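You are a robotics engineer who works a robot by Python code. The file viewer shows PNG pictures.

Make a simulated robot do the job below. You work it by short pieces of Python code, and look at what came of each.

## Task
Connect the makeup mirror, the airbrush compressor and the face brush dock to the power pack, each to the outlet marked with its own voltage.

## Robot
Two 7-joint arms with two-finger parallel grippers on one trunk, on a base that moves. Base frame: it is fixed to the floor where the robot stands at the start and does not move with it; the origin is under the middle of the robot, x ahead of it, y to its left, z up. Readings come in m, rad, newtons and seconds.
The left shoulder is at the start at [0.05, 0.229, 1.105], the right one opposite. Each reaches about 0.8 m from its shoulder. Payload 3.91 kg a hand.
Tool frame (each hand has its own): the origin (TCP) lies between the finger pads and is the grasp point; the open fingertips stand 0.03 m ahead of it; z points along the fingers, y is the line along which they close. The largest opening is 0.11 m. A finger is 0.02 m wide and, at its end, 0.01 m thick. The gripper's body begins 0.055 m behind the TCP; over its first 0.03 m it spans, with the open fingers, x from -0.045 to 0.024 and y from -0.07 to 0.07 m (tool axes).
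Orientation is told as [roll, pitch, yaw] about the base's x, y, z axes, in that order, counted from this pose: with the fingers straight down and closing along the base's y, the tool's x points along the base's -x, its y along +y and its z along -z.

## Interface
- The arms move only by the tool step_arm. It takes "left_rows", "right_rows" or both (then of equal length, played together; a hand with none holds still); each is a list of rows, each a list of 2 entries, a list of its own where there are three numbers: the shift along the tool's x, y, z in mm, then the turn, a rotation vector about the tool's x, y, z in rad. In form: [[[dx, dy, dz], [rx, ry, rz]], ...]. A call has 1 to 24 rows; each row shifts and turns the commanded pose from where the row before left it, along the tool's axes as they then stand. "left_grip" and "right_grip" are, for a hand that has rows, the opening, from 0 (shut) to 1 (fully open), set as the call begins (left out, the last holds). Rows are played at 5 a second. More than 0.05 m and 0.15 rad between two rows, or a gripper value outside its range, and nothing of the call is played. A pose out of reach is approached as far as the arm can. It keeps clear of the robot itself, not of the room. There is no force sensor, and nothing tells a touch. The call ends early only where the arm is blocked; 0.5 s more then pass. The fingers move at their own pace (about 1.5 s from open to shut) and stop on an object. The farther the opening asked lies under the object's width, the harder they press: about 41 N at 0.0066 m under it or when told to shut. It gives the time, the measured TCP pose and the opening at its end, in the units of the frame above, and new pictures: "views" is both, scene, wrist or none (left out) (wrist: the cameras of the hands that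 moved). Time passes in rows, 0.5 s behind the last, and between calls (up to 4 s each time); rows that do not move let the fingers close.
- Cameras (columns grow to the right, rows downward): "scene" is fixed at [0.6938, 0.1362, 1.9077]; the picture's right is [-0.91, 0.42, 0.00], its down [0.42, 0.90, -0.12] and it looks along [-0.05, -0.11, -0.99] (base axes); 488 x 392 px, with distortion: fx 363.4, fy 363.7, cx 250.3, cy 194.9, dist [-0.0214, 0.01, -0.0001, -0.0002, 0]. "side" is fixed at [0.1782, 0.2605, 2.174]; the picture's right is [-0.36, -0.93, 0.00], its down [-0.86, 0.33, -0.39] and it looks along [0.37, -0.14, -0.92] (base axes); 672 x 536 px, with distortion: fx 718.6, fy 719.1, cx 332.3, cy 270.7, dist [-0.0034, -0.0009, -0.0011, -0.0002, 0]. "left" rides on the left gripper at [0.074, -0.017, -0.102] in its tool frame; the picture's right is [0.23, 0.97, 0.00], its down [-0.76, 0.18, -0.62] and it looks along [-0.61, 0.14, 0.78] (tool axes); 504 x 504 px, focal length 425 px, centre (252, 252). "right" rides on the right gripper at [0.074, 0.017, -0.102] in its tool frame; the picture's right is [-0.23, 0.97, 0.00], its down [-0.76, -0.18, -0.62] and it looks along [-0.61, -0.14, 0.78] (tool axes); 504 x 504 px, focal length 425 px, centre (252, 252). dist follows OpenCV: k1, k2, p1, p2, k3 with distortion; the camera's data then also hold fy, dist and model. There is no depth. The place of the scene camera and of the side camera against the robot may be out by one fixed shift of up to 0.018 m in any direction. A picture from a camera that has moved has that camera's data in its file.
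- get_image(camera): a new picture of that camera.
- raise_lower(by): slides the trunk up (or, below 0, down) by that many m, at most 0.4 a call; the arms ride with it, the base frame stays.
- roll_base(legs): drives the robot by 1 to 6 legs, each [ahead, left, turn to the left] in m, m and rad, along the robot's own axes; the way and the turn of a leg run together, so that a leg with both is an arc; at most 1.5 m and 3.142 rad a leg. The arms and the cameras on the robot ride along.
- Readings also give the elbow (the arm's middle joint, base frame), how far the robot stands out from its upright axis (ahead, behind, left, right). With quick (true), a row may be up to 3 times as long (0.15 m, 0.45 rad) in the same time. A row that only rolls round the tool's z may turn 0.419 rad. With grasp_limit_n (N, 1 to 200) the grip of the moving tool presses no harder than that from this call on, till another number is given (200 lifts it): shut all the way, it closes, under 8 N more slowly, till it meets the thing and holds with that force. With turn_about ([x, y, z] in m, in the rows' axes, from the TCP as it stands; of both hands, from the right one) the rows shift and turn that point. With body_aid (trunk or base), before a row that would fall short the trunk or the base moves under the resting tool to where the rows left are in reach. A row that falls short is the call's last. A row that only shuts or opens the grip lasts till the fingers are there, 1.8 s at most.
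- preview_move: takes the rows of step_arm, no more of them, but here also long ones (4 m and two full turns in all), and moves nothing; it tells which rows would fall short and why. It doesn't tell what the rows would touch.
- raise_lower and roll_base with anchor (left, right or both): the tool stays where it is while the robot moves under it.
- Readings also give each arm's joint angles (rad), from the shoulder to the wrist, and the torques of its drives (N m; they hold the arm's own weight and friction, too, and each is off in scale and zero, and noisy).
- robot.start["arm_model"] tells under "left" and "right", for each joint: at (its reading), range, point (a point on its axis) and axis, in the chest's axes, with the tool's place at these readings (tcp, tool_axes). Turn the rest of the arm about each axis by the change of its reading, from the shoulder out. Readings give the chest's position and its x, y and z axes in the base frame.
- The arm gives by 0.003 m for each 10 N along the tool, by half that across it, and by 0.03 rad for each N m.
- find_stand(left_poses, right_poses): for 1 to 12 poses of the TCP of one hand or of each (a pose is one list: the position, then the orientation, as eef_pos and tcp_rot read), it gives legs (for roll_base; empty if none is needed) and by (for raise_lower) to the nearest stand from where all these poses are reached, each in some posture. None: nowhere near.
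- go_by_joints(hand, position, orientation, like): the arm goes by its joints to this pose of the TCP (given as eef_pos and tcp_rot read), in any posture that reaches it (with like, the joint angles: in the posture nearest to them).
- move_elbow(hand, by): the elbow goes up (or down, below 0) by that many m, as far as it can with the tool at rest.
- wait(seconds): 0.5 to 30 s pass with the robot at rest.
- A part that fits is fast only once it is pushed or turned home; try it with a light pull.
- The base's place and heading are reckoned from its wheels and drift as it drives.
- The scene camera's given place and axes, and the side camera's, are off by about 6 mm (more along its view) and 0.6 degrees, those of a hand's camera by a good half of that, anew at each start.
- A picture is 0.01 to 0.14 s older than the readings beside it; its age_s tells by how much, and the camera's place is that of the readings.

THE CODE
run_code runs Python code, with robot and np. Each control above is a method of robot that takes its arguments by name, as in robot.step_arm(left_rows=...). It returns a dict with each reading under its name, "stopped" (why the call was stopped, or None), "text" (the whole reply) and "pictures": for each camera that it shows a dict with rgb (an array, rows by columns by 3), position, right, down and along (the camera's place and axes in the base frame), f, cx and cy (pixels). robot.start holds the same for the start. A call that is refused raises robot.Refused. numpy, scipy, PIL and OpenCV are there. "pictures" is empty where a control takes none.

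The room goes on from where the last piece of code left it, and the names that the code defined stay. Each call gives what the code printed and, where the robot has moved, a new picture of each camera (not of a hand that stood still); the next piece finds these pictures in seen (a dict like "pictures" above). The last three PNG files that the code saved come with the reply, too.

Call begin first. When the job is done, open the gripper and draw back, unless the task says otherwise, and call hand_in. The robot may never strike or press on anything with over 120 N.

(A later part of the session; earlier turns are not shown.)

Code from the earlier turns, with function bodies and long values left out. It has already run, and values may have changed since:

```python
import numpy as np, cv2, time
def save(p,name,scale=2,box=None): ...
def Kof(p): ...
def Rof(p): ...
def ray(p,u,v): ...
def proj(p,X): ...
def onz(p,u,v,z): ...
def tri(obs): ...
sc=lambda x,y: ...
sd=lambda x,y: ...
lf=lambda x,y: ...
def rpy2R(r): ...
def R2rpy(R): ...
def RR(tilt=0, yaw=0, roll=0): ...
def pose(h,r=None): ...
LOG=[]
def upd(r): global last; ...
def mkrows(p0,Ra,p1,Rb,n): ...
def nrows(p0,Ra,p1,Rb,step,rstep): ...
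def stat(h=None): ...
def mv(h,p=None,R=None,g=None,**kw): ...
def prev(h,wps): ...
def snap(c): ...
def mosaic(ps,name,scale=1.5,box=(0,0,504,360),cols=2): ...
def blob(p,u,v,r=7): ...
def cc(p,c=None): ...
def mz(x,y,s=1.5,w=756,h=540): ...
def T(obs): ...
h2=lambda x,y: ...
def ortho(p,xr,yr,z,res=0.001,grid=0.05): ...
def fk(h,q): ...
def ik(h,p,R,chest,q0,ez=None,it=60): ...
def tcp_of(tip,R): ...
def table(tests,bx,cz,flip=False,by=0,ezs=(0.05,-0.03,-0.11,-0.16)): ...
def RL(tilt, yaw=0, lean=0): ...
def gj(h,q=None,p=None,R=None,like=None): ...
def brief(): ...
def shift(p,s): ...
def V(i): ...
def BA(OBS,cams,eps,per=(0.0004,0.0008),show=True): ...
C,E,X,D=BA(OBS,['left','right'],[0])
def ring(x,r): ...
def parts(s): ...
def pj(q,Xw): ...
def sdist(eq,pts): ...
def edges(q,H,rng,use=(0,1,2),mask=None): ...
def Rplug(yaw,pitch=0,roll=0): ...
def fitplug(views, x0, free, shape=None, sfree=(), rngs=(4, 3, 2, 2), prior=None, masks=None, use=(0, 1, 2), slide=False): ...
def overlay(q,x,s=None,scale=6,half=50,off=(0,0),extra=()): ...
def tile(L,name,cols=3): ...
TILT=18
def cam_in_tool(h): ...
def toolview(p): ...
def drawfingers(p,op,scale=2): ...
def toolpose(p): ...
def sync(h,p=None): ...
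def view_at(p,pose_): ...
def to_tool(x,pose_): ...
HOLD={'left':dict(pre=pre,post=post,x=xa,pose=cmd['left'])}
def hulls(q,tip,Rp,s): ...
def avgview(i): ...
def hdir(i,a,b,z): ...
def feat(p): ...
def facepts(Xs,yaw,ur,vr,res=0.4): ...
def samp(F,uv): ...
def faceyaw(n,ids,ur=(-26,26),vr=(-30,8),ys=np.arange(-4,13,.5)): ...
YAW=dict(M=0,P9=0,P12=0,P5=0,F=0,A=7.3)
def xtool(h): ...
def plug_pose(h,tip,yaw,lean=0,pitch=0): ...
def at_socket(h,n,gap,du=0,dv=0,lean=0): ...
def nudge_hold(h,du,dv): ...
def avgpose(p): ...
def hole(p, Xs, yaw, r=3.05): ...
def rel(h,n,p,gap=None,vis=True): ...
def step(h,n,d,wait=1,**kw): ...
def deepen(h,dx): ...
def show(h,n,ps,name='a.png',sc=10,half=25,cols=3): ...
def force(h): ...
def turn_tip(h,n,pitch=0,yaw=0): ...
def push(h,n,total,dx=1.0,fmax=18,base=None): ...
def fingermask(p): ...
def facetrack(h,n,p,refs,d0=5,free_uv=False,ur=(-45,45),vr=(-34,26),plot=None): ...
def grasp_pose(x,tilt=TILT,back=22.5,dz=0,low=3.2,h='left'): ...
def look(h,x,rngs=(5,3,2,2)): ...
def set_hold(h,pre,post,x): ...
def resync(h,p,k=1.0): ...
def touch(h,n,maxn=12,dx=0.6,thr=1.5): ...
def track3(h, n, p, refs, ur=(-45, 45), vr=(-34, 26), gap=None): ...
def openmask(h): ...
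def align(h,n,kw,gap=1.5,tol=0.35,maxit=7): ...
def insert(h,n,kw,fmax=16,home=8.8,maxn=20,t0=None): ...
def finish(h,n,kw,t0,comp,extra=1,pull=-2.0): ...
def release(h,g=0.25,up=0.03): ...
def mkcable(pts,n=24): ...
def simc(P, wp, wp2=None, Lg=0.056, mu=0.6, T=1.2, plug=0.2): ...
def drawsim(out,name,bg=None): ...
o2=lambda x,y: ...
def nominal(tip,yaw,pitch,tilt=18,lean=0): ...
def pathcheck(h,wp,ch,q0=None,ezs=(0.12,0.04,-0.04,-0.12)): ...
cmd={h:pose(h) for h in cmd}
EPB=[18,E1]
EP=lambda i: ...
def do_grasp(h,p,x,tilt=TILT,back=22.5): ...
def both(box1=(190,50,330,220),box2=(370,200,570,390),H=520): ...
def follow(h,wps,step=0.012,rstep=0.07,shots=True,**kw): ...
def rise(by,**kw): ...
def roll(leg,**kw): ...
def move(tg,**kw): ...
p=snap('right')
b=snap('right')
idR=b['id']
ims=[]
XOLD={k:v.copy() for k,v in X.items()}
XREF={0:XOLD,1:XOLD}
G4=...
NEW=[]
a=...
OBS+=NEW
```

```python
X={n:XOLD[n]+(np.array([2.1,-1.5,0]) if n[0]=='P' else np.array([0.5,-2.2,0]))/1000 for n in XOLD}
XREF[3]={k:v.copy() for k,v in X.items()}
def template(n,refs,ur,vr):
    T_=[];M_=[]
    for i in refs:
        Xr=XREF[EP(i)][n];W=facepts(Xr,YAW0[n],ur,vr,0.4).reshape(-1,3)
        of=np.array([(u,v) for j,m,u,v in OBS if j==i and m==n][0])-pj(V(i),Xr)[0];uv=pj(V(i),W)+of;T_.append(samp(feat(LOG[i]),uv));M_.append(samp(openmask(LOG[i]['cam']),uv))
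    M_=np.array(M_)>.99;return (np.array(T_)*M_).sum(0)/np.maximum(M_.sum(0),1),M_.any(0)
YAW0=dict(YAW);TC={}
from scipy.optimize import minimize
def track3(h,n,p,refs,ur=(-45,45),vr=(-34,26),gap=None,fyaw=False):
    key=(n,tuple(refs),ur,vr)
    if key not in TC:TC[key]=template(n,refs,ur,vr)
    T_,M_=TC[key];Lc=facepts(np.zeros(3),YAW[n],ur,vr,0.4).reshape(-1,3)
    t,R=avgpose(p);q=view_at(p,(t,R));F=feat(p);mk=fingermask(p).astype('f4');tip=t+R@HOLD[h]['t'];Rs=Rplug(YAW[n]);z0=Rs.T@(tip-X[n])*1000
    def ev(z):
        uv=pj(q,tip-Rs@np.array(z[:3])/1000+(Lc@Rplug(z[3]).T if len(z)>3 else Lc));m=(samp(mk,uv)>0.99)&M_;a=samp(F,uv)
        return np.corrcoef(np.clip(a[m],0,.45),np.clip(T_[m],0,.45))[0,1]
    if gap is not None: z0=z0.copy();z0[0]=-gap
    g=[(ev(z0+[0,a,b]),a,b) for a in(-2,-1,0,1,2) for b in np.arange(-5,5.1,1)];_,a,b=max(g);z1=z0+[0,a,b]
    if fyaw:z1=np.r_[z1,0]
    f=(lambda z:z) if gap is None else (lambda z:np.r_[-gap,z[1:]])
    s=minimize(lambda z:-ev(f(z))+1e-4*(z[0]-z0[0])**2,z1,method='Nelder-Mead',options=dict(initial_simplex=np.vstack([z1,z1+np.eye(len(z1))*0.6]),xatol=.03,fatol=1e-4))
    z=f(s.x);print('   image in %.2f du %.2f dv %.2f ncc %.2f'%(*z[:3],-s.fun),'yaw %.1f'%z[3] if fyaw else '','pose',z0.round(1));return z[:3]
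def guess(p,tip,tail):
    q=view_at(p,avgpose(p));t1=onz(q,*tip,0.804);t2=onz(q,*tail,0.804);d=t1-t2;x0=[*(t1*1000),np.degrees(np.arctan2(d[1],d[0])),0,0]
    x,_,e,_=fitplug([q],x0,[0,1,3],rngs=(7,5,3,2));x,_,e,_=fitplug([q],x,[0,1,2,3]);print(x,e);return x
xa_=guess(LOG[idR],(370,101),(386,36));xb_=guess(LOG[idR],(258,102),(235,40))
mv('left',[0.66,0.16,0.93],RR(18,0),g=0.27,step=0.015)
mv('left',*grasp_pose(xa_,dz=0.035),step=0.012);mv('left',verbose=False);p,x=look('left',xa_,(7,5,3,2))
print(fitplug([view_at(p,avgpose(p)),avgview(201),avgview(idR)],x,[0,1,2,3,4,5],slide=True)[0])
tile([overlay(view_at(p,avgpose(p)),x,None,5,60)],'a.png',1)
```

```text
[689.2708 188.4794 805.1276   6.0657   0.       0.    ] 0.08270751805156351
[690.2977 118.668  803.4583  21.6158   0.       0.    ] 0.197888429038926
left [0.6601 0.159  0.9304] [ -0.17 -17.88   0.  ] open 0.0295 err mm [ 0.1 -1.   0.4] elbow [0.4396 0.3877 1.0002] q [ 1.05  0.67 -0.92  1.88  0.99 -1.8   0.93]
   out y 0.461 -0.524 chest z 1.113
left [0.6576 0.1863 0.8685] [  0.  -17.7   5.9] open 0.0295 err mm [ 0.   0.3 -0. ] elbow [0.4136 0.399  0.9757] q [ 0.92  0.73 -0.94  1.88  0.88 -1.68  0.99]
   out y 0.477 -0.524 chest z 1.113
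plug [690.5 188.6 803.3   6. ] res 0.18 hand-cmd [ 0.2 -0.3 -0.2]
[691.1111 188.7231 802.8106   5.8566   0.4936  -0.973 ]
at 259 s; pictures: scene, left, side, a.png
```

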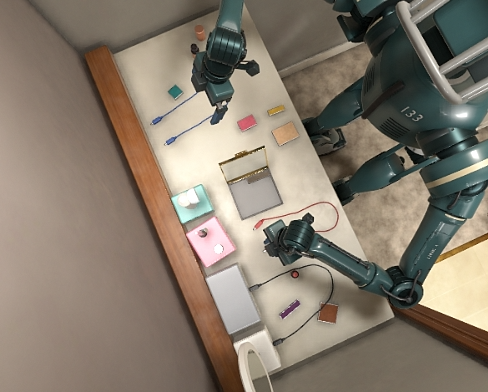

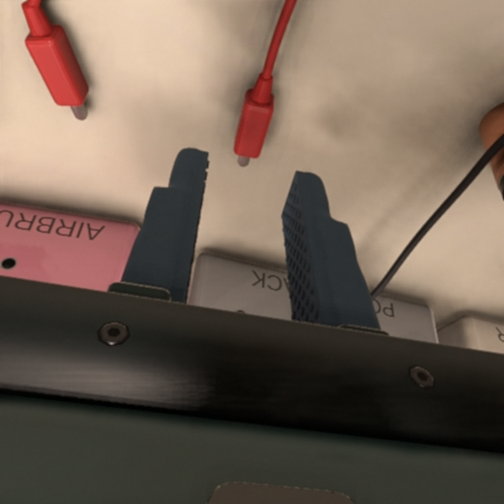

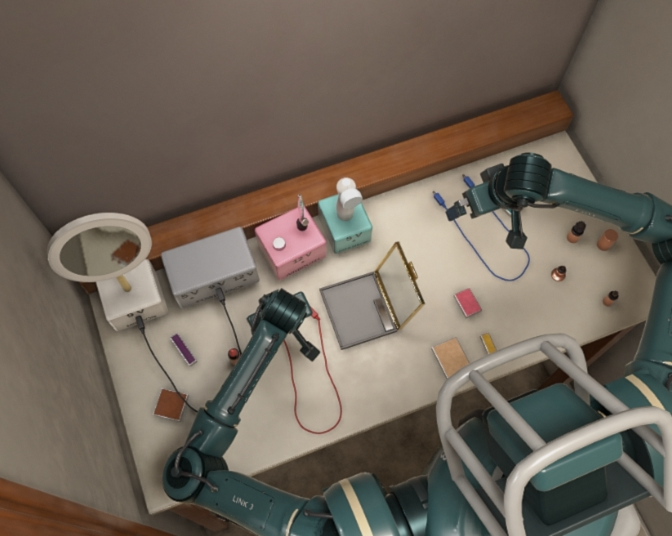

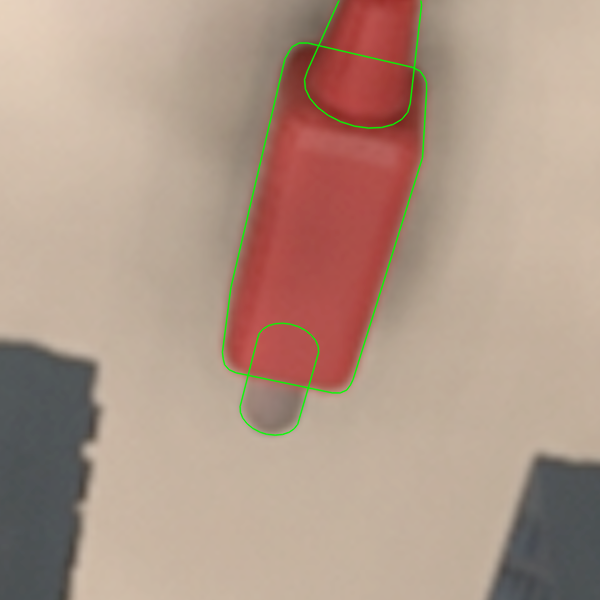

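```python
pre,post,x=do_grasp('left',p,x)
assert post is not None
mv('left',cmd['left'][0]+[0.003,0,0.015],step=0.006,verbose=False)
PK12=dict(refs=[19,199],ur=(-25,45),vr=(-34,26))
mv('left',*at_socket('left','P12',16,-4,-4),step=0.008);p=snap('left');z=track3('left','P12',p,**PK12)
tile([overlay(toolview(k),xtool('left'),None,6,50) for k in(post,p)],'a.png',2)
```

```text
plug [690.9 188.8 803.    6.1] res 0.19 hand-cmd [-1.2  0.3  0.4]
plug [690.7 188.2 803.8   6. ] res 0.14 hand-cmd [-0.2 -0.6  0.9]
grip centre [-0.2081 -0.8066 30.022 ]
left [0.6589 0.1854 0.8315] [ -0.06 -17.88   6.25] open 0.0108 err mm [-0.3 -0.9  0. ] elbow [0.408  0.404  0.9675] q [ 0.87  0.73 -0.99  1.84  0.83 -1.59  0.99]
   out y 0.477 -0.524 chest z 1.113
grip centre in tool [-0.2 -0.8 30. ]
tip in tool [-21.6268  -0.9     36.9132]
left [0.7215 0.2098 0.8647] [  0.17 -17.88   0.17] open 0.0108 err mm [ 0.7 -1.5  0.1] elbow [0.4315 0.3929 0.9876] q [ 0.99  0.68 -0.95  1.6   0.92 -1.56  0.71]
   out y 0.467 -0.524 chest z 1.113
   image in -15.64 du -4.72 dv -4.65 ncc 0.94  pose [-15.9  -4.7  -3.7]
at 266 s; pictures: scene, left, side, a.png
```

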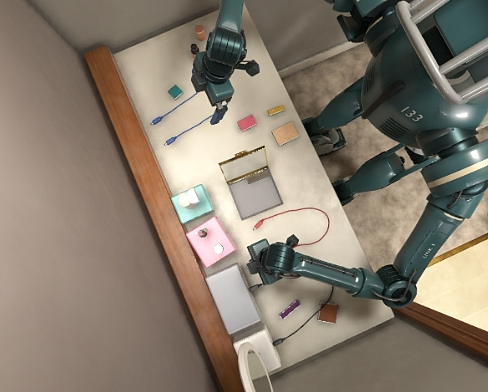

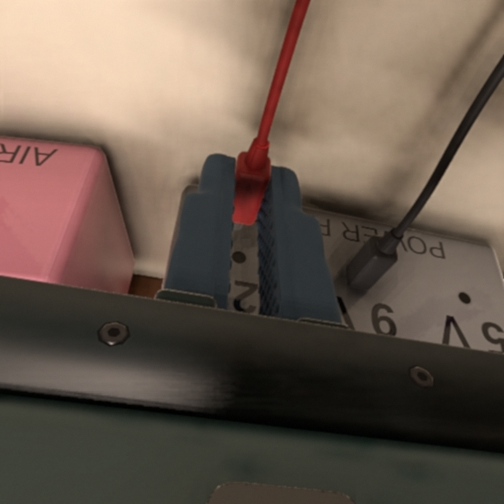

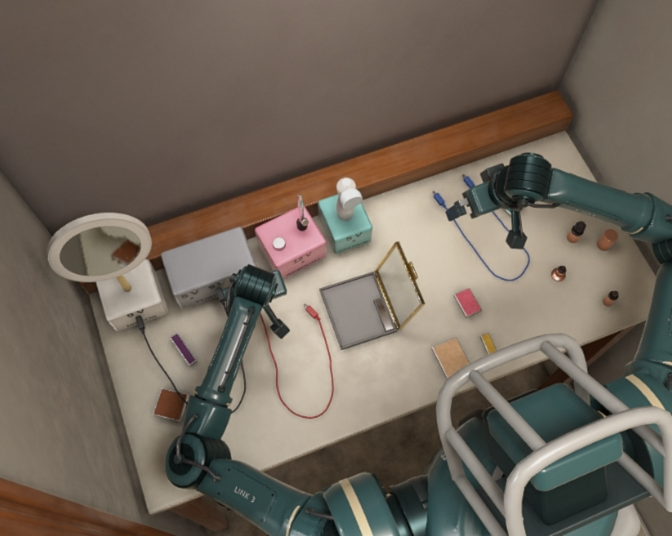

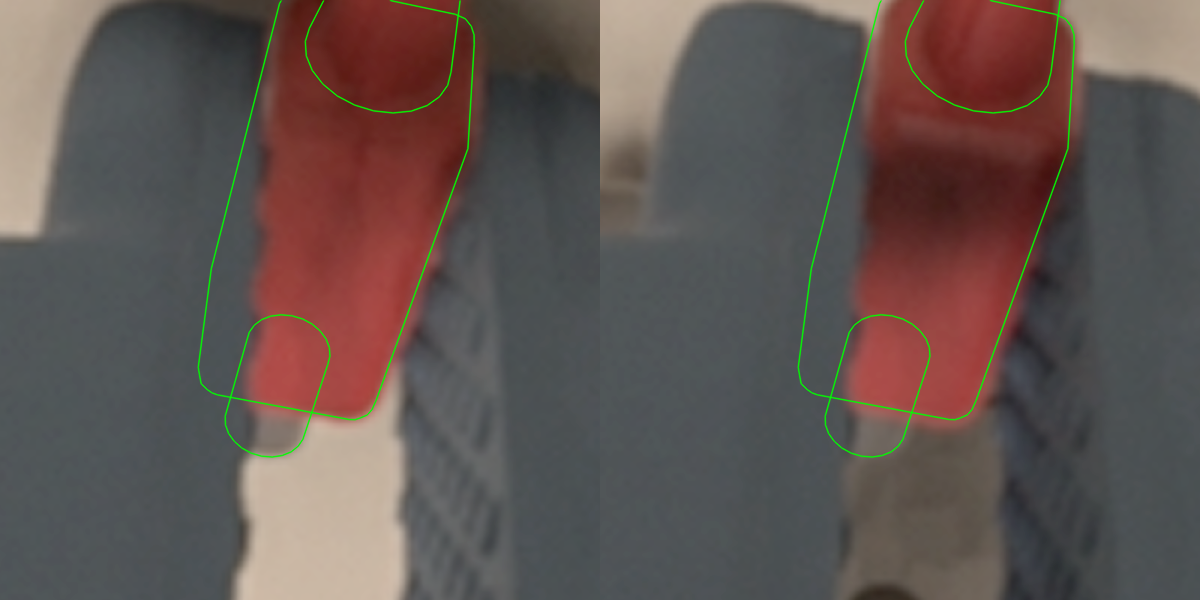

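```python
PK12=dict(refs=[19],ur=(-25,105),vr=(-34,26))
track3('left','P12',p,**PK12)
mv('left',*at_socket('left','P12',4,-4,-5),step=0.004,verbose=False);mv('left',verbose=False);p=snap('left');track3('left','P12',p,**PK12)
rec=touch('left','P12')
for p,v,F in rec[-3:]: track3('left','P12',p,**PK12);rel('left','P12',p)
show('left','P12',[r[0] for r in rec[-3:]])
```

```text
image in -17.86 du -5.32 dv -3.44 ncc 0.72  pose [-15.9  -4.7  -3.7]
   image in -5.99 du -4.44 dv -4.10 ncc 0.77  pose [-4.2 -3.9 -5.3]
in -4.3 du -3.9 dv -5.3 F -0.2
in -3.3 du -4.3 dv -4.6 F 0.6
in -2.0 du -4.2 dv -4.3 F -0.7
in -0.6 du -3.9 dv -5.5 F 0.2
in -0.4 du -4.3 dv -5.6 F -0.3
in -0.4 du -4.3 dv -5.5 F 0.1
in -0.3 du -4.3 dv -4.3 F -0.7
in 0.5 du -3.8 dv -4.4 F 2.0
   image in -2.52 du -4.46 dv -4.58 ncc 0.79  pose [-0.4 -4.3 -5.5]
pose: gap 0.40 du -4.33 dv -5.51 | image: uv 246.86 230.56 (0.21,0.04) du -5.36 dv -1.26 ang [ 0.2 -0.1  0.3] tq [13.59  1.73  5.64  3.03  0.52]
   image in -1.52 du -4.89 dv -3.72 ncc 0.79  pose [-0.3 -4.3 -4.3]
pose: gap 0.35 du -4.27 dv -4.32 | image: uv 247.11 230.55 (0.21,0.05) du -5.45 dv -1.27 ang [ 0.3 -0.1  0.4] tq [13.59  1.73  5.64  3.03  0.52]
   image in -1.05 du -4.08 dv -3.83 ncc 0.79  pose [ 0.5 -3.8 -4.4]
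pose: gap -0.51 du -3.83 dv -4.36 | image: uv 243.44 234.72 (0.56,0.00) du -3.97 dv -4.30 ang [ 0.2 -0.   0.4] tq [13.59  1.73  5.64  3.03  0.52]
at 271 s; pictures: scene, left, side, a.png
```

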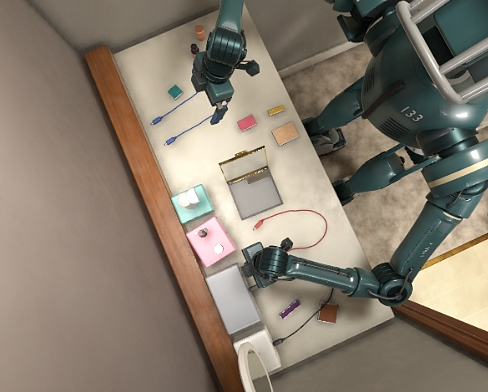

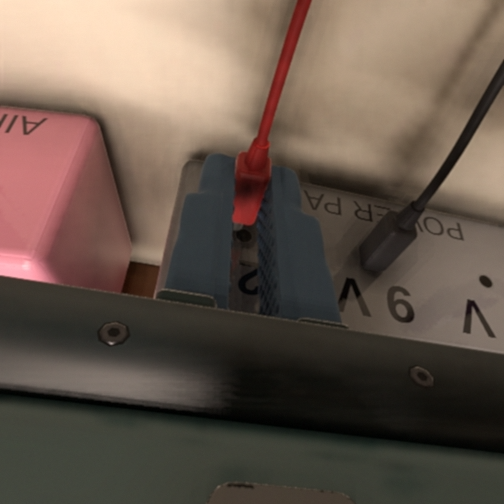

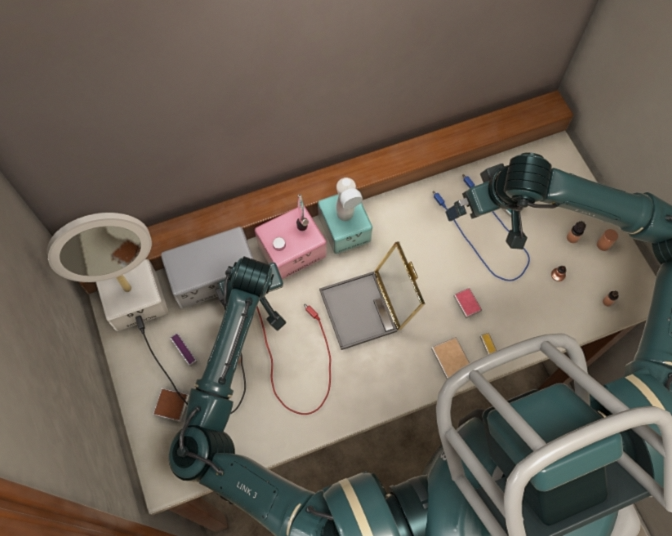

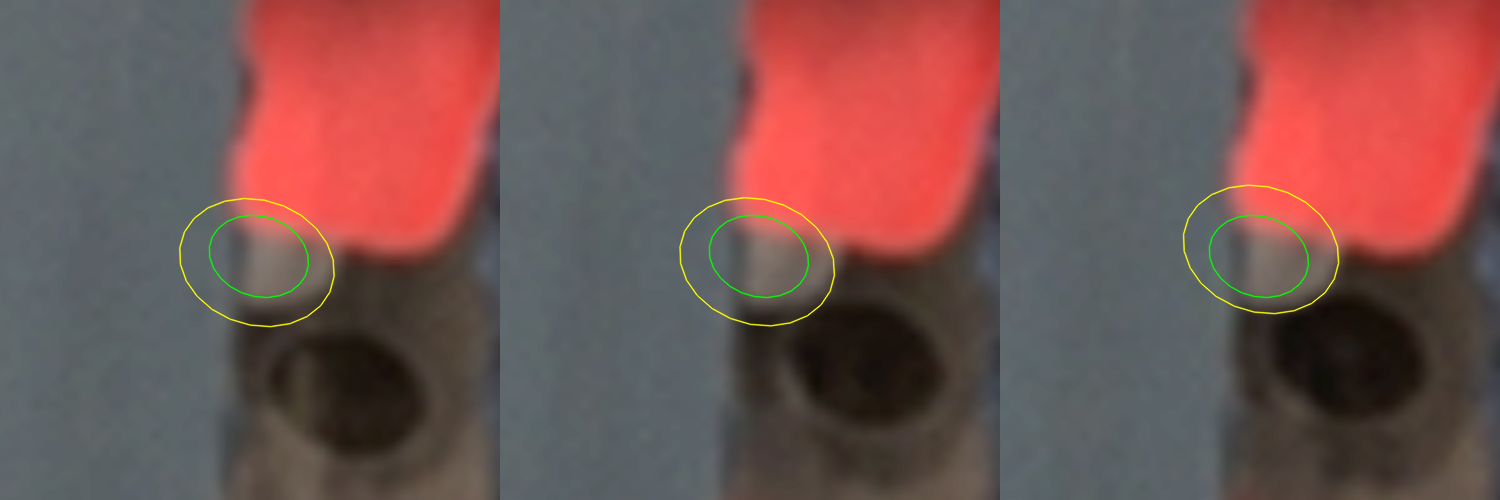

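```python
_t3=track3
def track3(h,n,p,bias=(0,0,0),**kw):
    import io,contextlib
    f=io.StringIO()
    with contextlib.redirect_stdout(f): z=_t3(h,n,p,**kw)
    z=z-np.array(bias);print('   -> in %.2f du %.2f dv %.2f'%tuple(z),f.getvalue().split('ncc')[1].strip());return z
def zero_on_touch(h,n,p,kw):
    k={a:b for a,b in kw.items() if a!='bias'};z=track3(h,n,p,**k);o,_=rel(h,n,p,gap=0)
    kw['bias']=z-np.array([0,o[1],o[2]+0.3]);print('bias',kw['bias'])
zero_on_touch('left','P12',rec[-1][0],PK12)
step('left','P12',[-3,0,0],wait=0)
p,z=align('left','P12',PK12,tol=0.45,maxit=5)
ps,t0,comp=insert('left','P12',PK12,home=8.6)
show('left','P12',[p]+ps[1::max(1,len(ps)//4)][:4]+[ps[-1]],sc=6,half=40)
```

```text
-> in -1.05 du -4.08 dv -3.83 0.79  pose [ 0.5 -3.8 -4.4]
pose: gap -0.51 du -3.83 dv -4.36 | image: uv 243.44 234.72 (0.56,0.00) du -4.05 dv -3.93 ang [ 0.2 -0.   0.4] tq [13.59  1.73  5.64  3.03  0.52]
bias [-1.0454 -0.0252 -0.2018]
   -> in -2.72 du -4.84 dv -3.13 0.79  pose [-2.2 -4.9 -4.3]
   -> in -1.71 du 0.04 dv -0.94 0.79  pose [-1.2  0.6 -1. ]
   -> in -1.85 du -0.05 dv 0.17 0.80  pose [-0.9  0.3 -1.3]
in 0.2 du 2.0 dv -0.8 | cmd in 0.2 | F 0.6 N ang [ 0.3 -0.1  0.4] [-0.3 -1.4 -0.2 -0.2 -0.1  0.1  0. ]
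   -> in -0.40 du 0.69 dv -0.09 0.80  pose [ 0.2  2.  -0.8]
in 0.8 du 0.6 dv -0.6 | cmd in 1.2 | F 1.0 N ang [ 0.3 -0.1  0.3] [ 0.3 -1.1 -0.  -0.4 -0.3  0.1  0. ]
   -> in 0.18 du -0.10 dv -0.21 0.81  pose [ 0.8  0.6 -0.6]
in 1.6 du 0.5 dv -1.1 | cmd in 2.2 | F 2.1 N ang [ 0.2 -0.1  0.3] [ 0.5 -1.   0.1 -0.5 -0.4  0.2  0.1]
   -> in 1.05 du -0.04 dv -0.23 0.81  pose [ 1.6  0.5 -1.1]
in 2.4 du 0.5 dv -1.8 | cmd in 3.2 | F 3.2 N ang [0.2 0.  0.3] [ 0.8 -0.9  0.  -0.9 -0.6  0.4  0. ]
   -> in 1.76 du -0.01 dv -0.26 0.81  pose [ 2.4  0.5 -1.8]
in 2.7 du 0.5 dv -1.8 | cmd in 4.2 | F 3.6 N ang [0.2 0.  0.3] [ 0.5 -1.   0.2 -0.8 -0.6  0.5 -0. ]
   -> in 1.94 du -0.03 dv -0.22 0.81  pose [ 2.7  0.5 -1.8]
in 3.9 du 0.7 dv -0.6 | cmd in 5.2 | F 5.0 N ang [0.1 0.2 0.2] [ 0.9 -0.2  1.  -1.1 -0.9  0.6  0.1]
   -> in 2.98 du -0.09 dv -0.11 0.82  pose [ 3.9  0.7 -0.6]
in 4.4 du 0.6 dv -1.0 | cmd in 6.2 | F 5.7 N ang [0.2 0.3 0.1] [ 1.4 -0.6  0.5 -1.4 -1.   0.8  0. ]
   -> in 3.39 du -0.10 dv -0.15 0.82  pose [ 4.4  0.6 -1. ]
in 5.4 du 0.6 dv -0.7 | cmd in 7.2 | F 7.9 N ang [0.2 0.4 0.2] [ 1.6 -0.8  0.6 -1.2 -1.2  1.1  0. ]
   -> in 4.13 du -0.14 dv -0.16 0.82  pose [ 5.4  0.6 -0.7]
in 5.2 du 0.5 dv -1.0 | cmd in 8.2 | F 8.7 N ang [ 0.2 -0.1  0.2] [ 2.  -0.5  0.8 -0.8 -1.3  1.3  0. ]
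   -> in 4.59 du -0.10 dv -0.14 0.82  pose [ 5.2  0.5 -1. ]
in 5.3 du 0.5 dv -1.0 | cmd in 9.2 | F 9.2 N ang [ 0.2 -0.1  0.2] [ 1.9 -0.5  1.2 -1.5 -1.4  1.4  0. ]
   -> in 4.57 du -0.15 dv -0.08 0.82  pose [ 5.3  0.5 -1. ]
in 6.8 du -0.5 dv -0.7 | cmd in 10.2 | F 8.7 N ang [ 0.2 -0.1  0.2] [ 2.3 -0.8  1.4 -1.6 -1.3  1.3  0. ]
   -> in 6.39 du 0.19 dv -0.50 0.83  pose [ 6.8 -0.5 -0.7]
in 7.5 du -0.6 dv -0.3 | cmd in 11.2 | F 8.8 N ang [ 0.1 -0.2  0.1] [ 2.1 -0.2  1.4 -1.6 -1.5  1.2  0.2]
   -> in 7.44 du 0.35 dv -0.69 0.82  pose [ 7.5 -0.6 -0.3]
in 8.9 du -0.8 dv -0.5 | cmd in 12.2 | F 8.6 N ang [ 0.1 -0.1  0.1] [ 1.8  0.3  1.4 -1.6 -1.4  1.2  0.1]
   -> in 8.24 du 0.34 dv -0.65 0.83  pose [ 8.9 -0.8 -0.5]
in 9.7 du -0.3 dv -0.3 | cmd in 13.2 | F 9.1 N ang [ 0.2 -0.2  0.1] [ 2.3 -0.8  1.2 -1.3 -1.4  1.3  0. ]
   -> in 8.83 du 0.30 dv -0.66 0.83  pose [ 9.7 -0.3 -0.3]
in 10.3 du -0.0 dv -0.5 | cmd in 14.2 | F 8.8 N ang [ 0.1 -0.1  0.1] [ 2.2 -0.6  1.  -1.4 -1.4  1.2  0.1]
   -> in 10.19 du 0.36 dv -0.68 0.84  pose [10.3 -0.  -0.5]
in 11.5 du -1.2 dv 0.1 | cmd in 15.2 | F 8.8 N ang [ 0.1 -0.1  0.1] [ 2.5  0.4  1.6 -1.9 -1.6  1.1  0.1]
   -> in 11.13 du 0.45 dv -0.82 0.85  pose [11.5 -1.2  0.1]
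in 11.9 du -1.4 dv 0.1 | cmd in 16.2 | F 9.9 N ang [ 0.2 -0.   0.1] [ 2.3  0.4  1.3 -1.7 -1.8  1.3  0. ]
   -> in 11.42 du 0.52 dv -1.08 0.85  pose [11.9 -1.4  0.1]
in 12.8 du -1.3 dv -0.0 | cmd in 17.2 | F 10.8 N ang [ 0.2 -0.1  0.1] [ 2.7 -0.1  1.3 -1.7 -1.9  1.4  0. ]
   -> in 11.41 du 0.54 dv -1.08 0.85  pose [12.8 -1.3 -0. ]
in 11.9 du -1.0 dv -0.3 | cmd in 18.2 | F 14.0 N ang [0.  0.1 0. ] [ 3.4  0.3  1.7 -2.  -2.2  2.   0. ]
   -> in 11.32 du 0.51 dv -0.89 0.84  pose [11.9 -1.  -0.3]
at 282 s; pictures: scene, left, side, a.png
```

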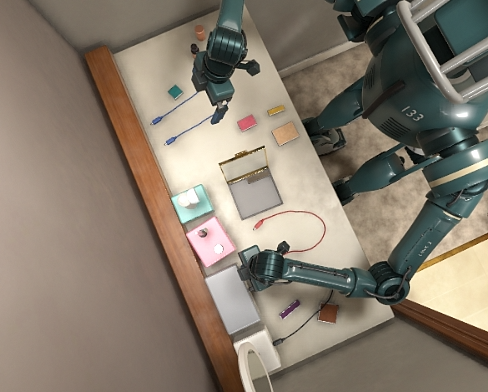

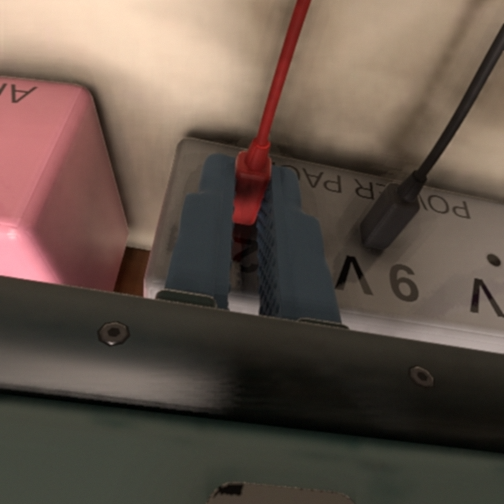

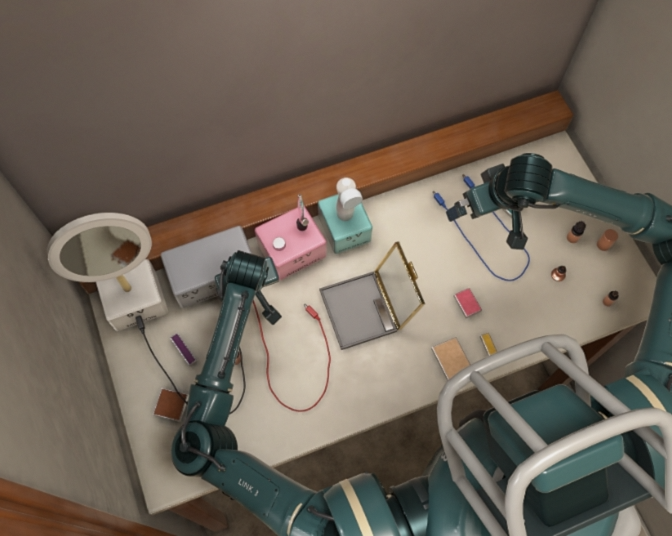

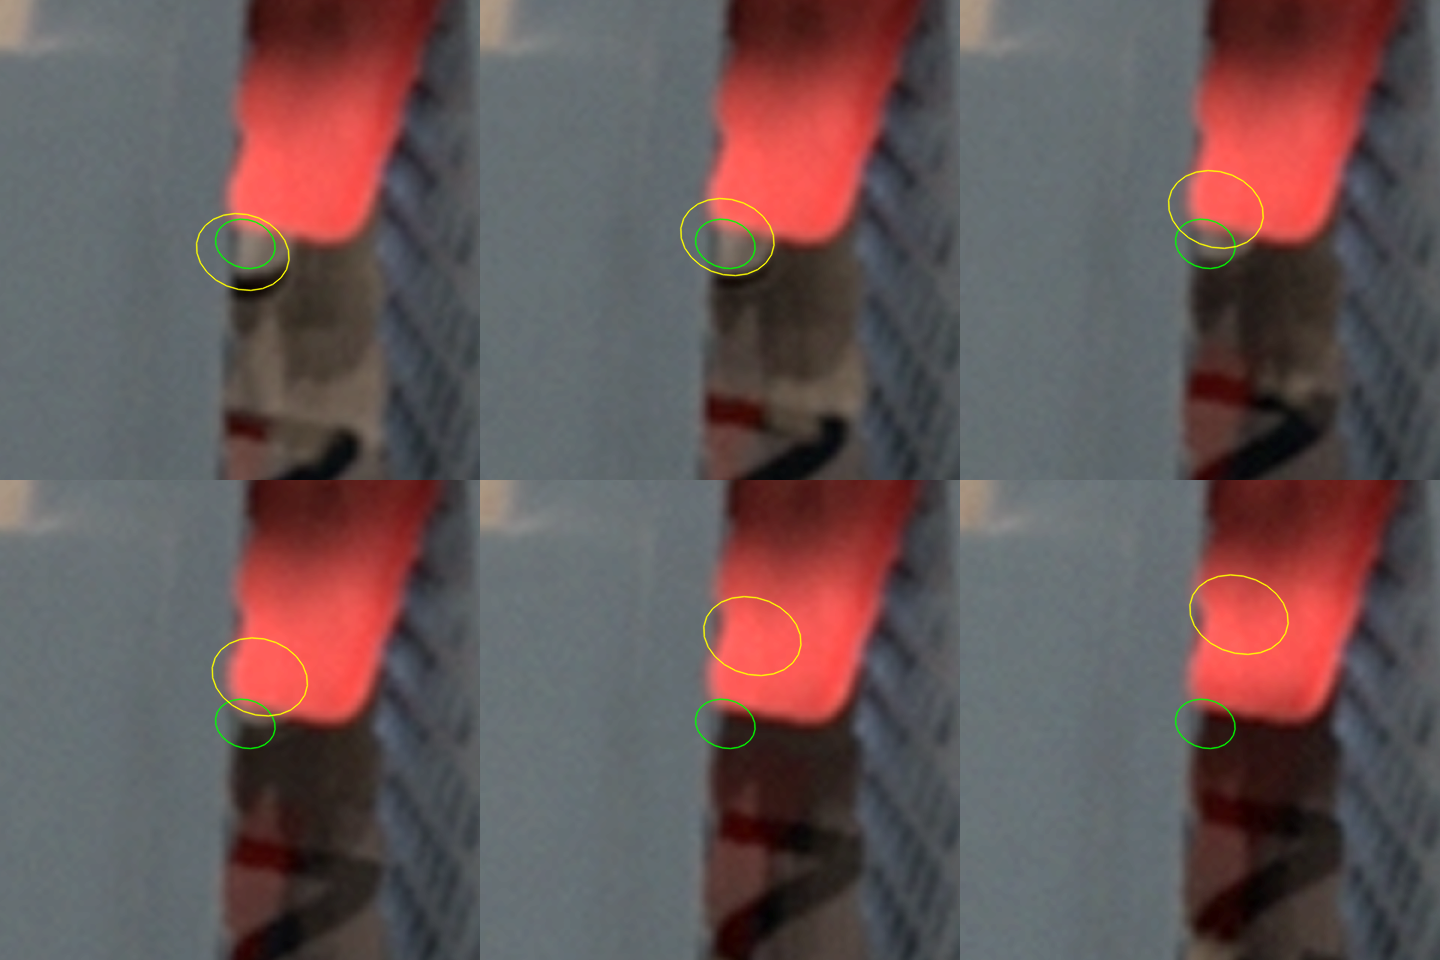

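```python
for k in(rec[-1][0],ps[5],ps[-6],ps[-3],ps[-1]): track3('left','P12',k,refs=[19],ur=(-25,105),fyaw=True)
if finish('left','P12',PK12,t0,comp,extra=1):
    a=release('left',g=0.24)
    mv('left',[0.68,0.17,0.93],RR(TILT,15),step=0.012);b=snap('left')
    mosaic([a,b],'a.png',3,(130,60,430,300))
```

```text
-> in 0.13 du -3.74 dv -4.27 0.80 yaw -0.5 pose [ 0.5 -3.8 -4.4]
   -> in 3.18 du 0.21 dv -0.81 0.82 yaw -0.5 pose [ 3.9  0.7 -0.6]
   -> in 7.78 du 0.28 dv -0.85 0.83 yaw 0.0 pose [ 9.7 -0.3 -0.3]
   -> in 9.83 du 0.37 dv -1.07 0.85 yaw 0.3 pose [11.9 -1.4  0.1]
   -> in 9.56 du 0.29 dv -0.78 0.84 yaw 0.3 pose [11.9 -1.  -0.3]
in 12.0 du -0.9 dv -0.3 | cmd in 19.2 | F 16.7 N ang [0.  0.2 0. ] [ 4.  -0.2  1.8 -2.1 -2.4  2.6 -0. ]
   -> in 11.27 du 0.45 dv -0.85 0.84  pose [12.  -0.9 -0.3]
!! off target left [-6.8 -2.3  1. ] 0.88
in 11.6 du -0.8 dv -0.2 | cmd in 17.7 | F 15.0 N ang [-0.2  0.7 -0.1] [ 2.9  0.7  2.2 -1.6 -2.2  2.3  0. ]
   -> in 11.26 du 0.41 dv -0.95 0.84  pose [11.6 -0.8 -0.2]
in 12.2 du -1.2 dv -0.5 | cmd in 16.2 | F 11.7 N ang [-0.2  0.6 -0.1] [ 2.3  0.1  1.4 -1.4 -1.7  1.8  0. ]
   -> in 11.11 du 0.37 dv -0.86 0.85  pose [12.2 -1.2 -0.5]
in 12.3 du -1.0 dv -0.6 | cmd in 14.7 | F 8.2 N ang [-0.1  0.4  0. ] [ 1.7  0.2  1.1 -0.9 -1.3  1.2 -0. ]
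   -> in 11.38 du 0.48 dv -1.04 0.84  pose [12.3 -1.  -0.6]
in 12.0 du -1.3 dv -0.5 | cmd in 13.2 | F 3.1 N ang [-0.2  0.1 -0. ] [ 0.4  0.3  0.4 -0.6 -0.8  0.2  0.1]
   -> in 11.35 du 0.46 dv -0.94 0.85  pose [12.  -1.3 -0.5]
in 12.0 du -1.2 dv -0.5 | cmd in 12.4 | F 2.5 N ang [-0.2  0.1 -0. ] [ 0.4  0.2  0.3 -0.9 -0.7  0.2  0.1]
   -> in 11.38 du 0.49 dv -0.96 0.85  pose [12.  -1.2 -0.5]
in 12.0 du -1.2 dv -0.5 | cmd in 11.6 | F 0.4 N ang [-0.2 -0.  -0. ] [-0.2  1.3  0.4 -0.4 -0.6 -0.3  0.1]
   -> in 11.40 du 0.51 dv -0.96 0.85  pose [12.  -1.2 -0.5]
in 12.0 du -1.1 dv -0.1 | cmd in 10.8 | F -2.3 N ang [-0.2 -0.4 -0.1] [-1.   0.9 -0.1 -0.4 -0.2 -0.7  0.1]
   -> in 11.06 du 0.40 dv -0.79 0.85  pose [12.  -1.1 -0.1]
in 12.0 du -0.9 dv -1.3 | cmd in 11.8 | F -0.6 N ang [-0.3 -0.3 -0.1] [ 0.3  0.6  0.1 -0.9 -0.4 -0.5  0. ]
in 11.9 du -0.9 dv -1.2 | cmd in 12.8 | F 2.0 N ang [-0.2 -0.2 -0.1] [ 0.8  0.4 -0.3 -0.7 -0.7 -0.   0. ]
   -> in 11.34 du 0.50 dv -0.96 0.84  pose [11.9 -0.9 -1.2]
left [0.7398 0.217  0.8951] [  0.17 -18.28  -0.17] open 0.0267 err mm [-0.6  0.9 -0.8] elbow [0.4438 0.3841 1.0075] q [ 1.07  0.66 -0.94  1.52  0.95 -1.59  0.65]
   out y 0.461 -0.524 chest z 1.117
left [0.6807 0.1691 0.9314] [ -0.29 -18.28  15.3 ] open 0.0267 err mm [ 0.7 -0.9  1.4] elbow [0.4477 0.3766 1.0086] q [ 1.08  0.62 -0.94  1.79  0.92 -1.83  1.14]
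   out y 0.450 -0.524 chest z 1.117
at 290 s; pictures: scene, left, side, a.png
```

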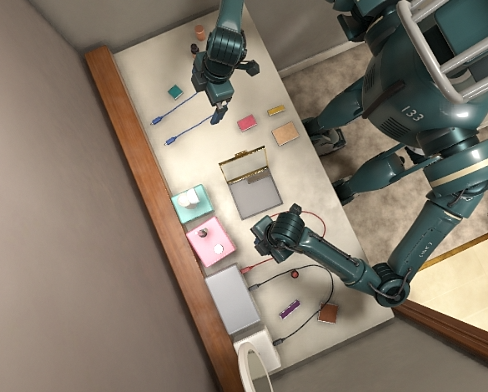

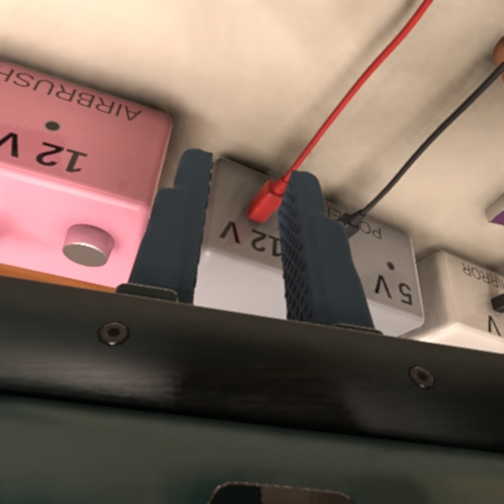

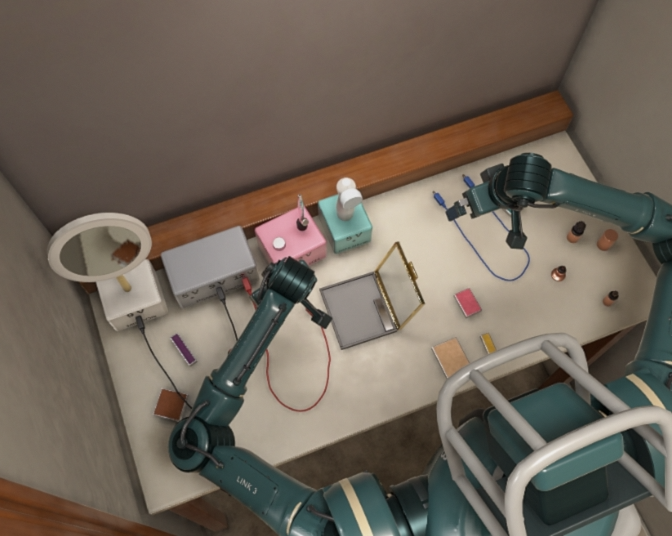

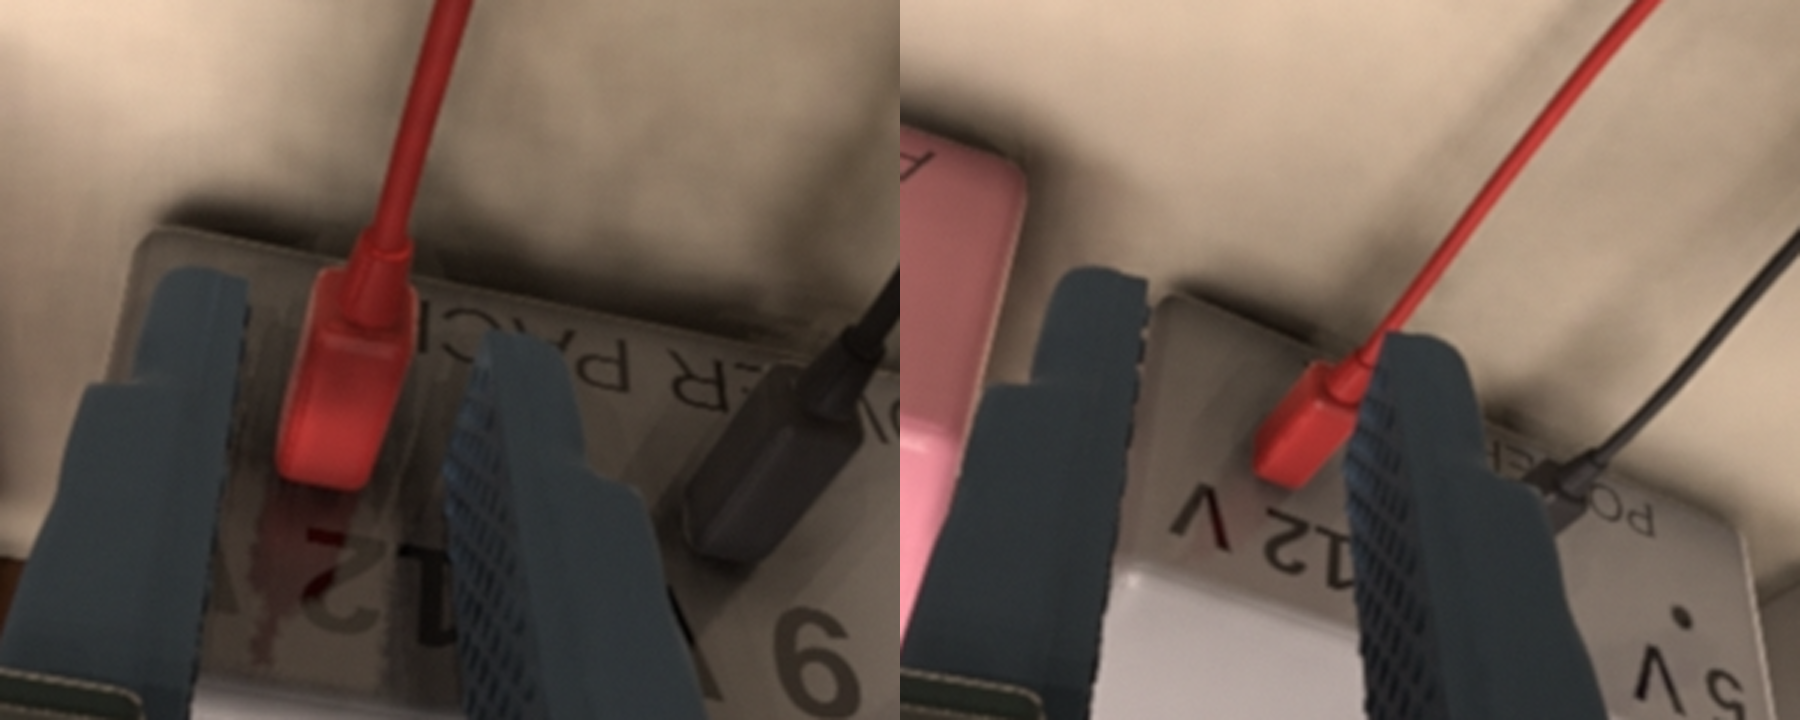

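```python
mv('left',*grasp_pose(xb_,dz=0.06),step=0.012,g=0.27);mv('left',verbose=False);p0_,x=look('left',xb_,(9,6,3,2))
mv('left',*grasp_pose(x,dz=0.03),step=0.012);mv('left',verbose=False);p,x=look('left',x,(5,3,2))
print(fitplug([view_at(p,avgpose(p)),view_at(p0_,avgpose(p0_))],x,[0,1,2,3,4,5],slide=True)[0])
tile([overlay(view_at(k,avgpose(k)),x,None,5,60) for k in(p0_,p)],'a.png',2)
```

```text
left [0.6608 0.107  0.8926] [  0.29 -18.11  21.66] open 0.0295 err mm [ 0.4 -0.8  0.7] elbow [0.4684 0.3408 0.9932] q [ 1.09  0.49 -1.09  1.78  0.86 -1.84  1.42]
   out y 0.408 -0.524 chest z 1.115
plug [689.7 118.3 805.4  21.5] res 0.15 hand-cmd [-0.2 -0.3  1.2]
left [0.6595 0.1074 0.8637] [  0.29 -18.11  21.66] open 0.0295 err mm [-0.3 -0.1 -0.1] elbow [0.459  0.3404 0.9809] q [ 1.04  0.49 -1.12  1.77  0.82 -1.78  1.42]
   out y 0.409 -0.524 chest z 1.115
plug [689.5 117.6 804.   21.5] res 0.19 hand-cmd [-0.3 -0.6  1.1]
[689.8854 118.0475 804.0894  21.4022   0.3435  -0.677 ]
at 293 s; pictures: scene, left, side, a.png
```

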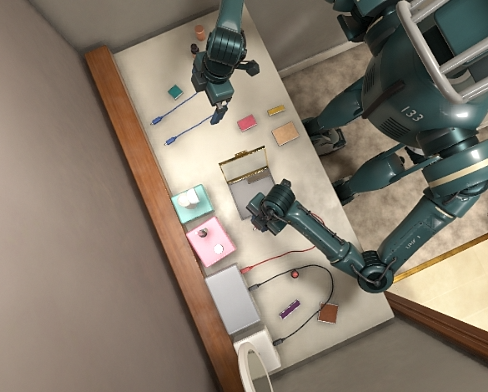

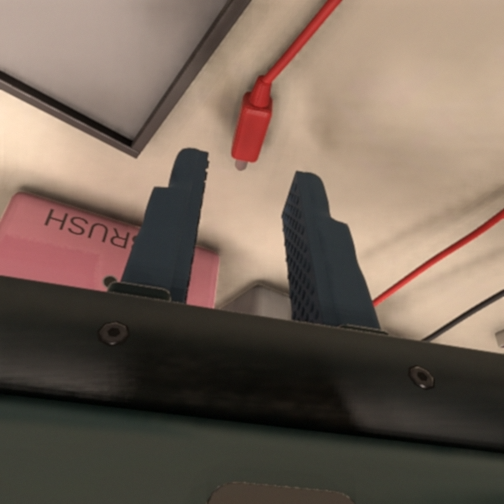

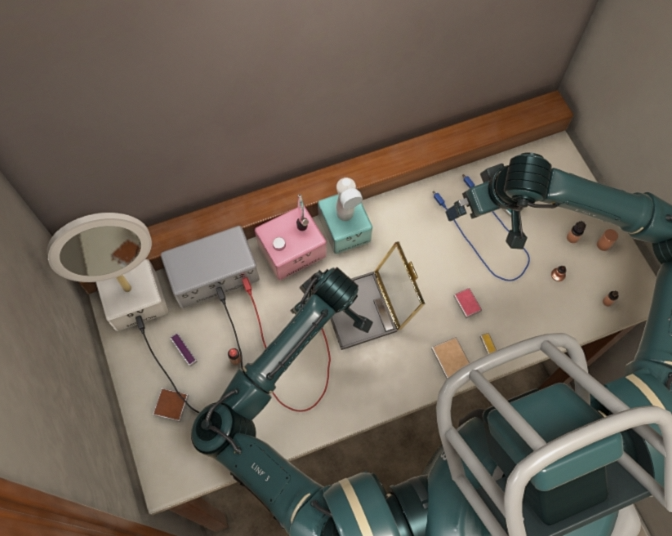

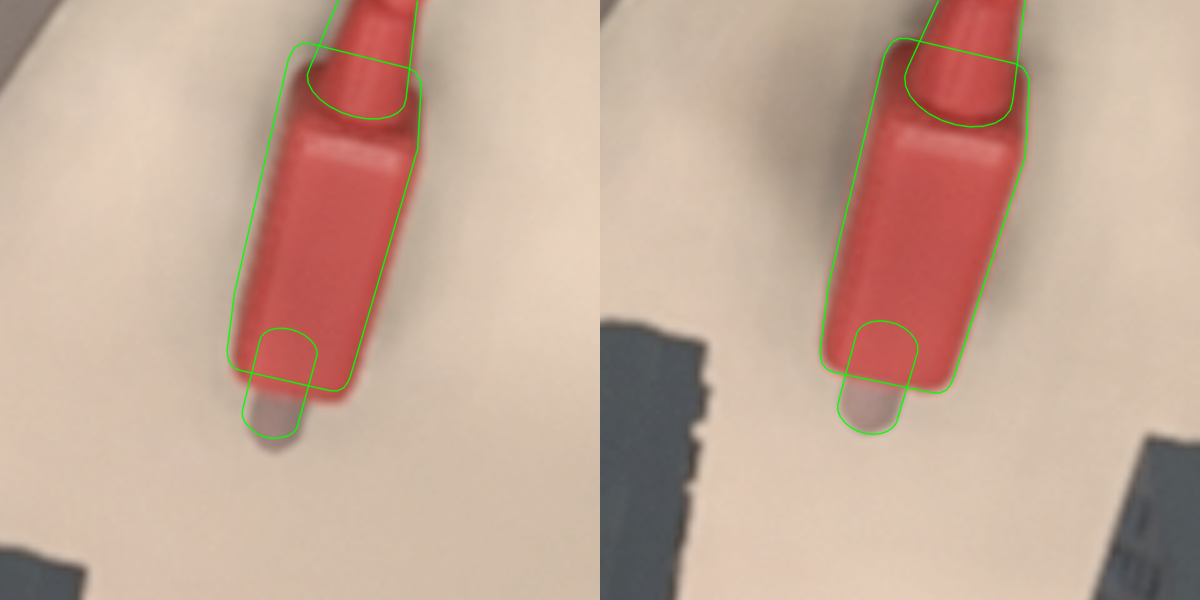

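```python
mv('left',g=0.22,verbose=False)
pre,post,x=do_grasp('left',p,x)
assert post is not None
mv('left',cmd['left'][0]+[0.002,0.001,0.02],step=0.006,verbose=False)
AK=dict(refs=[201,200],ur=(-45,45),vr=(-34,26))
mv('left',*at_socket('left','A',16,-4,-4),step=0.008);p=snap('left');z=track3('left','A',p,**AK);track3('left','A',p,fyaw=True,**AK)
tile([overlay(toolview(k),xtool('left'),None,6,50) for k in(post,p)],'a.png',2)
mv('left',*at_socket('left','A',4,-4,-5),step=0.004,verbose=False);mv('left',verbose=False);p=snap('left');track3('left','A',p,**AK)
rec=touch('left','A')
for p,v,F in rec[-3:]: track3('left','A',p,**AK);track3('left','A',p,fyaw=True,**AK);rel('left','A',p)
show('left','A',[r[0] for r in rec[-3:]],'b.png')
```

```text
plug [690.8 118.1 802.5  21.5] res 0.24 hand-cmd [ 0.4 -0.6 -0.8]
plug [691.5 118.7 803.   21.6] res 0.23 hand-cmd [0.8 0.1 0.9]
grip centre [ 0.2859 -0.4643 30.3705]
left [0.662  0.1074 0.831 ] [ -0.34 -18.11  21.49] open 0.0107 err mm [1.1 0.1 0. ] elbow [0.4525 0.3416 0.9668] q [ 0.98  0.5  -1.14  1.74  0.76 -1.7   1.41]
   out y 0.411 -0.524 chest z 1.115
grip centre in tool [ 0.3 -0.5 30.4]
tip in tool [-21.0478  -0.9     37.5207]
left [0.7169 0.0835 0.8653] [ -0.46 -18.79   7.51] open 0.0107 err mm [-0.1  0.4  0.2] elbow [0.4796 0.3137 0.9944] q [ 1.12  0.41 -1.15  1.53  0.85 -1.61  1.09]
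   out y 0.387 -0.524 chest z 1.114
   -> in -11.58 du -3.95 dv -6.61 0.90  pose [-16.4  -3.7  -3.4]
   -> in -15.02 du -3.57 dv -3.54 0.90 yaw 0.9 pose [-16.4  -3.7  -3.4]
   -> in -3.46 du -4.19 dv -3.85 0.93  pose [-4.1 -3.9 -3.6]
in -4.2 du -3.7 dv -3.8 F -0.4
in -2.6 du -3.8 dv -4.0 F 0.8
in -2.5 du -3.9 dv -3.7 F 0.2
in -1.5 du -4.9 dv -4.3 F 0.4
in -0.7 du -3.4 dv -3.8 F -0.6
in -0.8 du -3.2 dv -4.0 F -0.2
in 0.2 du -4.1 dv -2.9 F 2.8
   -> in -0.35 du -4.13 dv -4.11 0.93  pose [-0.7 -3.4 -3.8]
   -> in -0.35 du -4.13 dv -4.10 0.93 yaw -0.0 pose [-0.7 -3.4 -3.8]
pose: gap 0.71 du -3.41 dv -3.75 | image: uv 244.07 233.37 (0.75,0.22) du -4.36 dv -3.63 ang [-0.5 -0.4  0.1] tq [14.99  0.11  6.59  2.66  0.38]
   -> in -0.41 du -4.01 dv -4.28 0.93  pose [-0.8 -3.2 -4. ]
   -> in -0.41 du -4.02 dv -4.27 0.93 yaw -0.0 pose [-0.8 -3.2 -4. ]
pose: gap 0.83 du -3.23 dv -3.95 | image: uv 243.70 233.76 (0.79,0.18) du -4.25 dv -3.77 ang [-0.5 -0.3  0.1] tq [14.99  0.11  6.59  2.66  0.38]
   -> in 1.00 du -3.94 dv -3.97 0.93  pose [ 0.2 -4.1 -2.9]
   -> in 1.03 du -3.94 dv -3.99 0.93 yaw -0.0 pose [ 0.2 -4.1 -2.9]
pose: gap -0.23 du -4.11 dv -2.95 | image: uv 248.33 229.26 (0.23,-0.04) du -5.77 dv -1.91 ang [-0.4 -0.2  0.1] tq [14.99  0.11  6.59  2.66  0.38]
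at 306 s; pictures: scene, left, side, a.png, b.png
```

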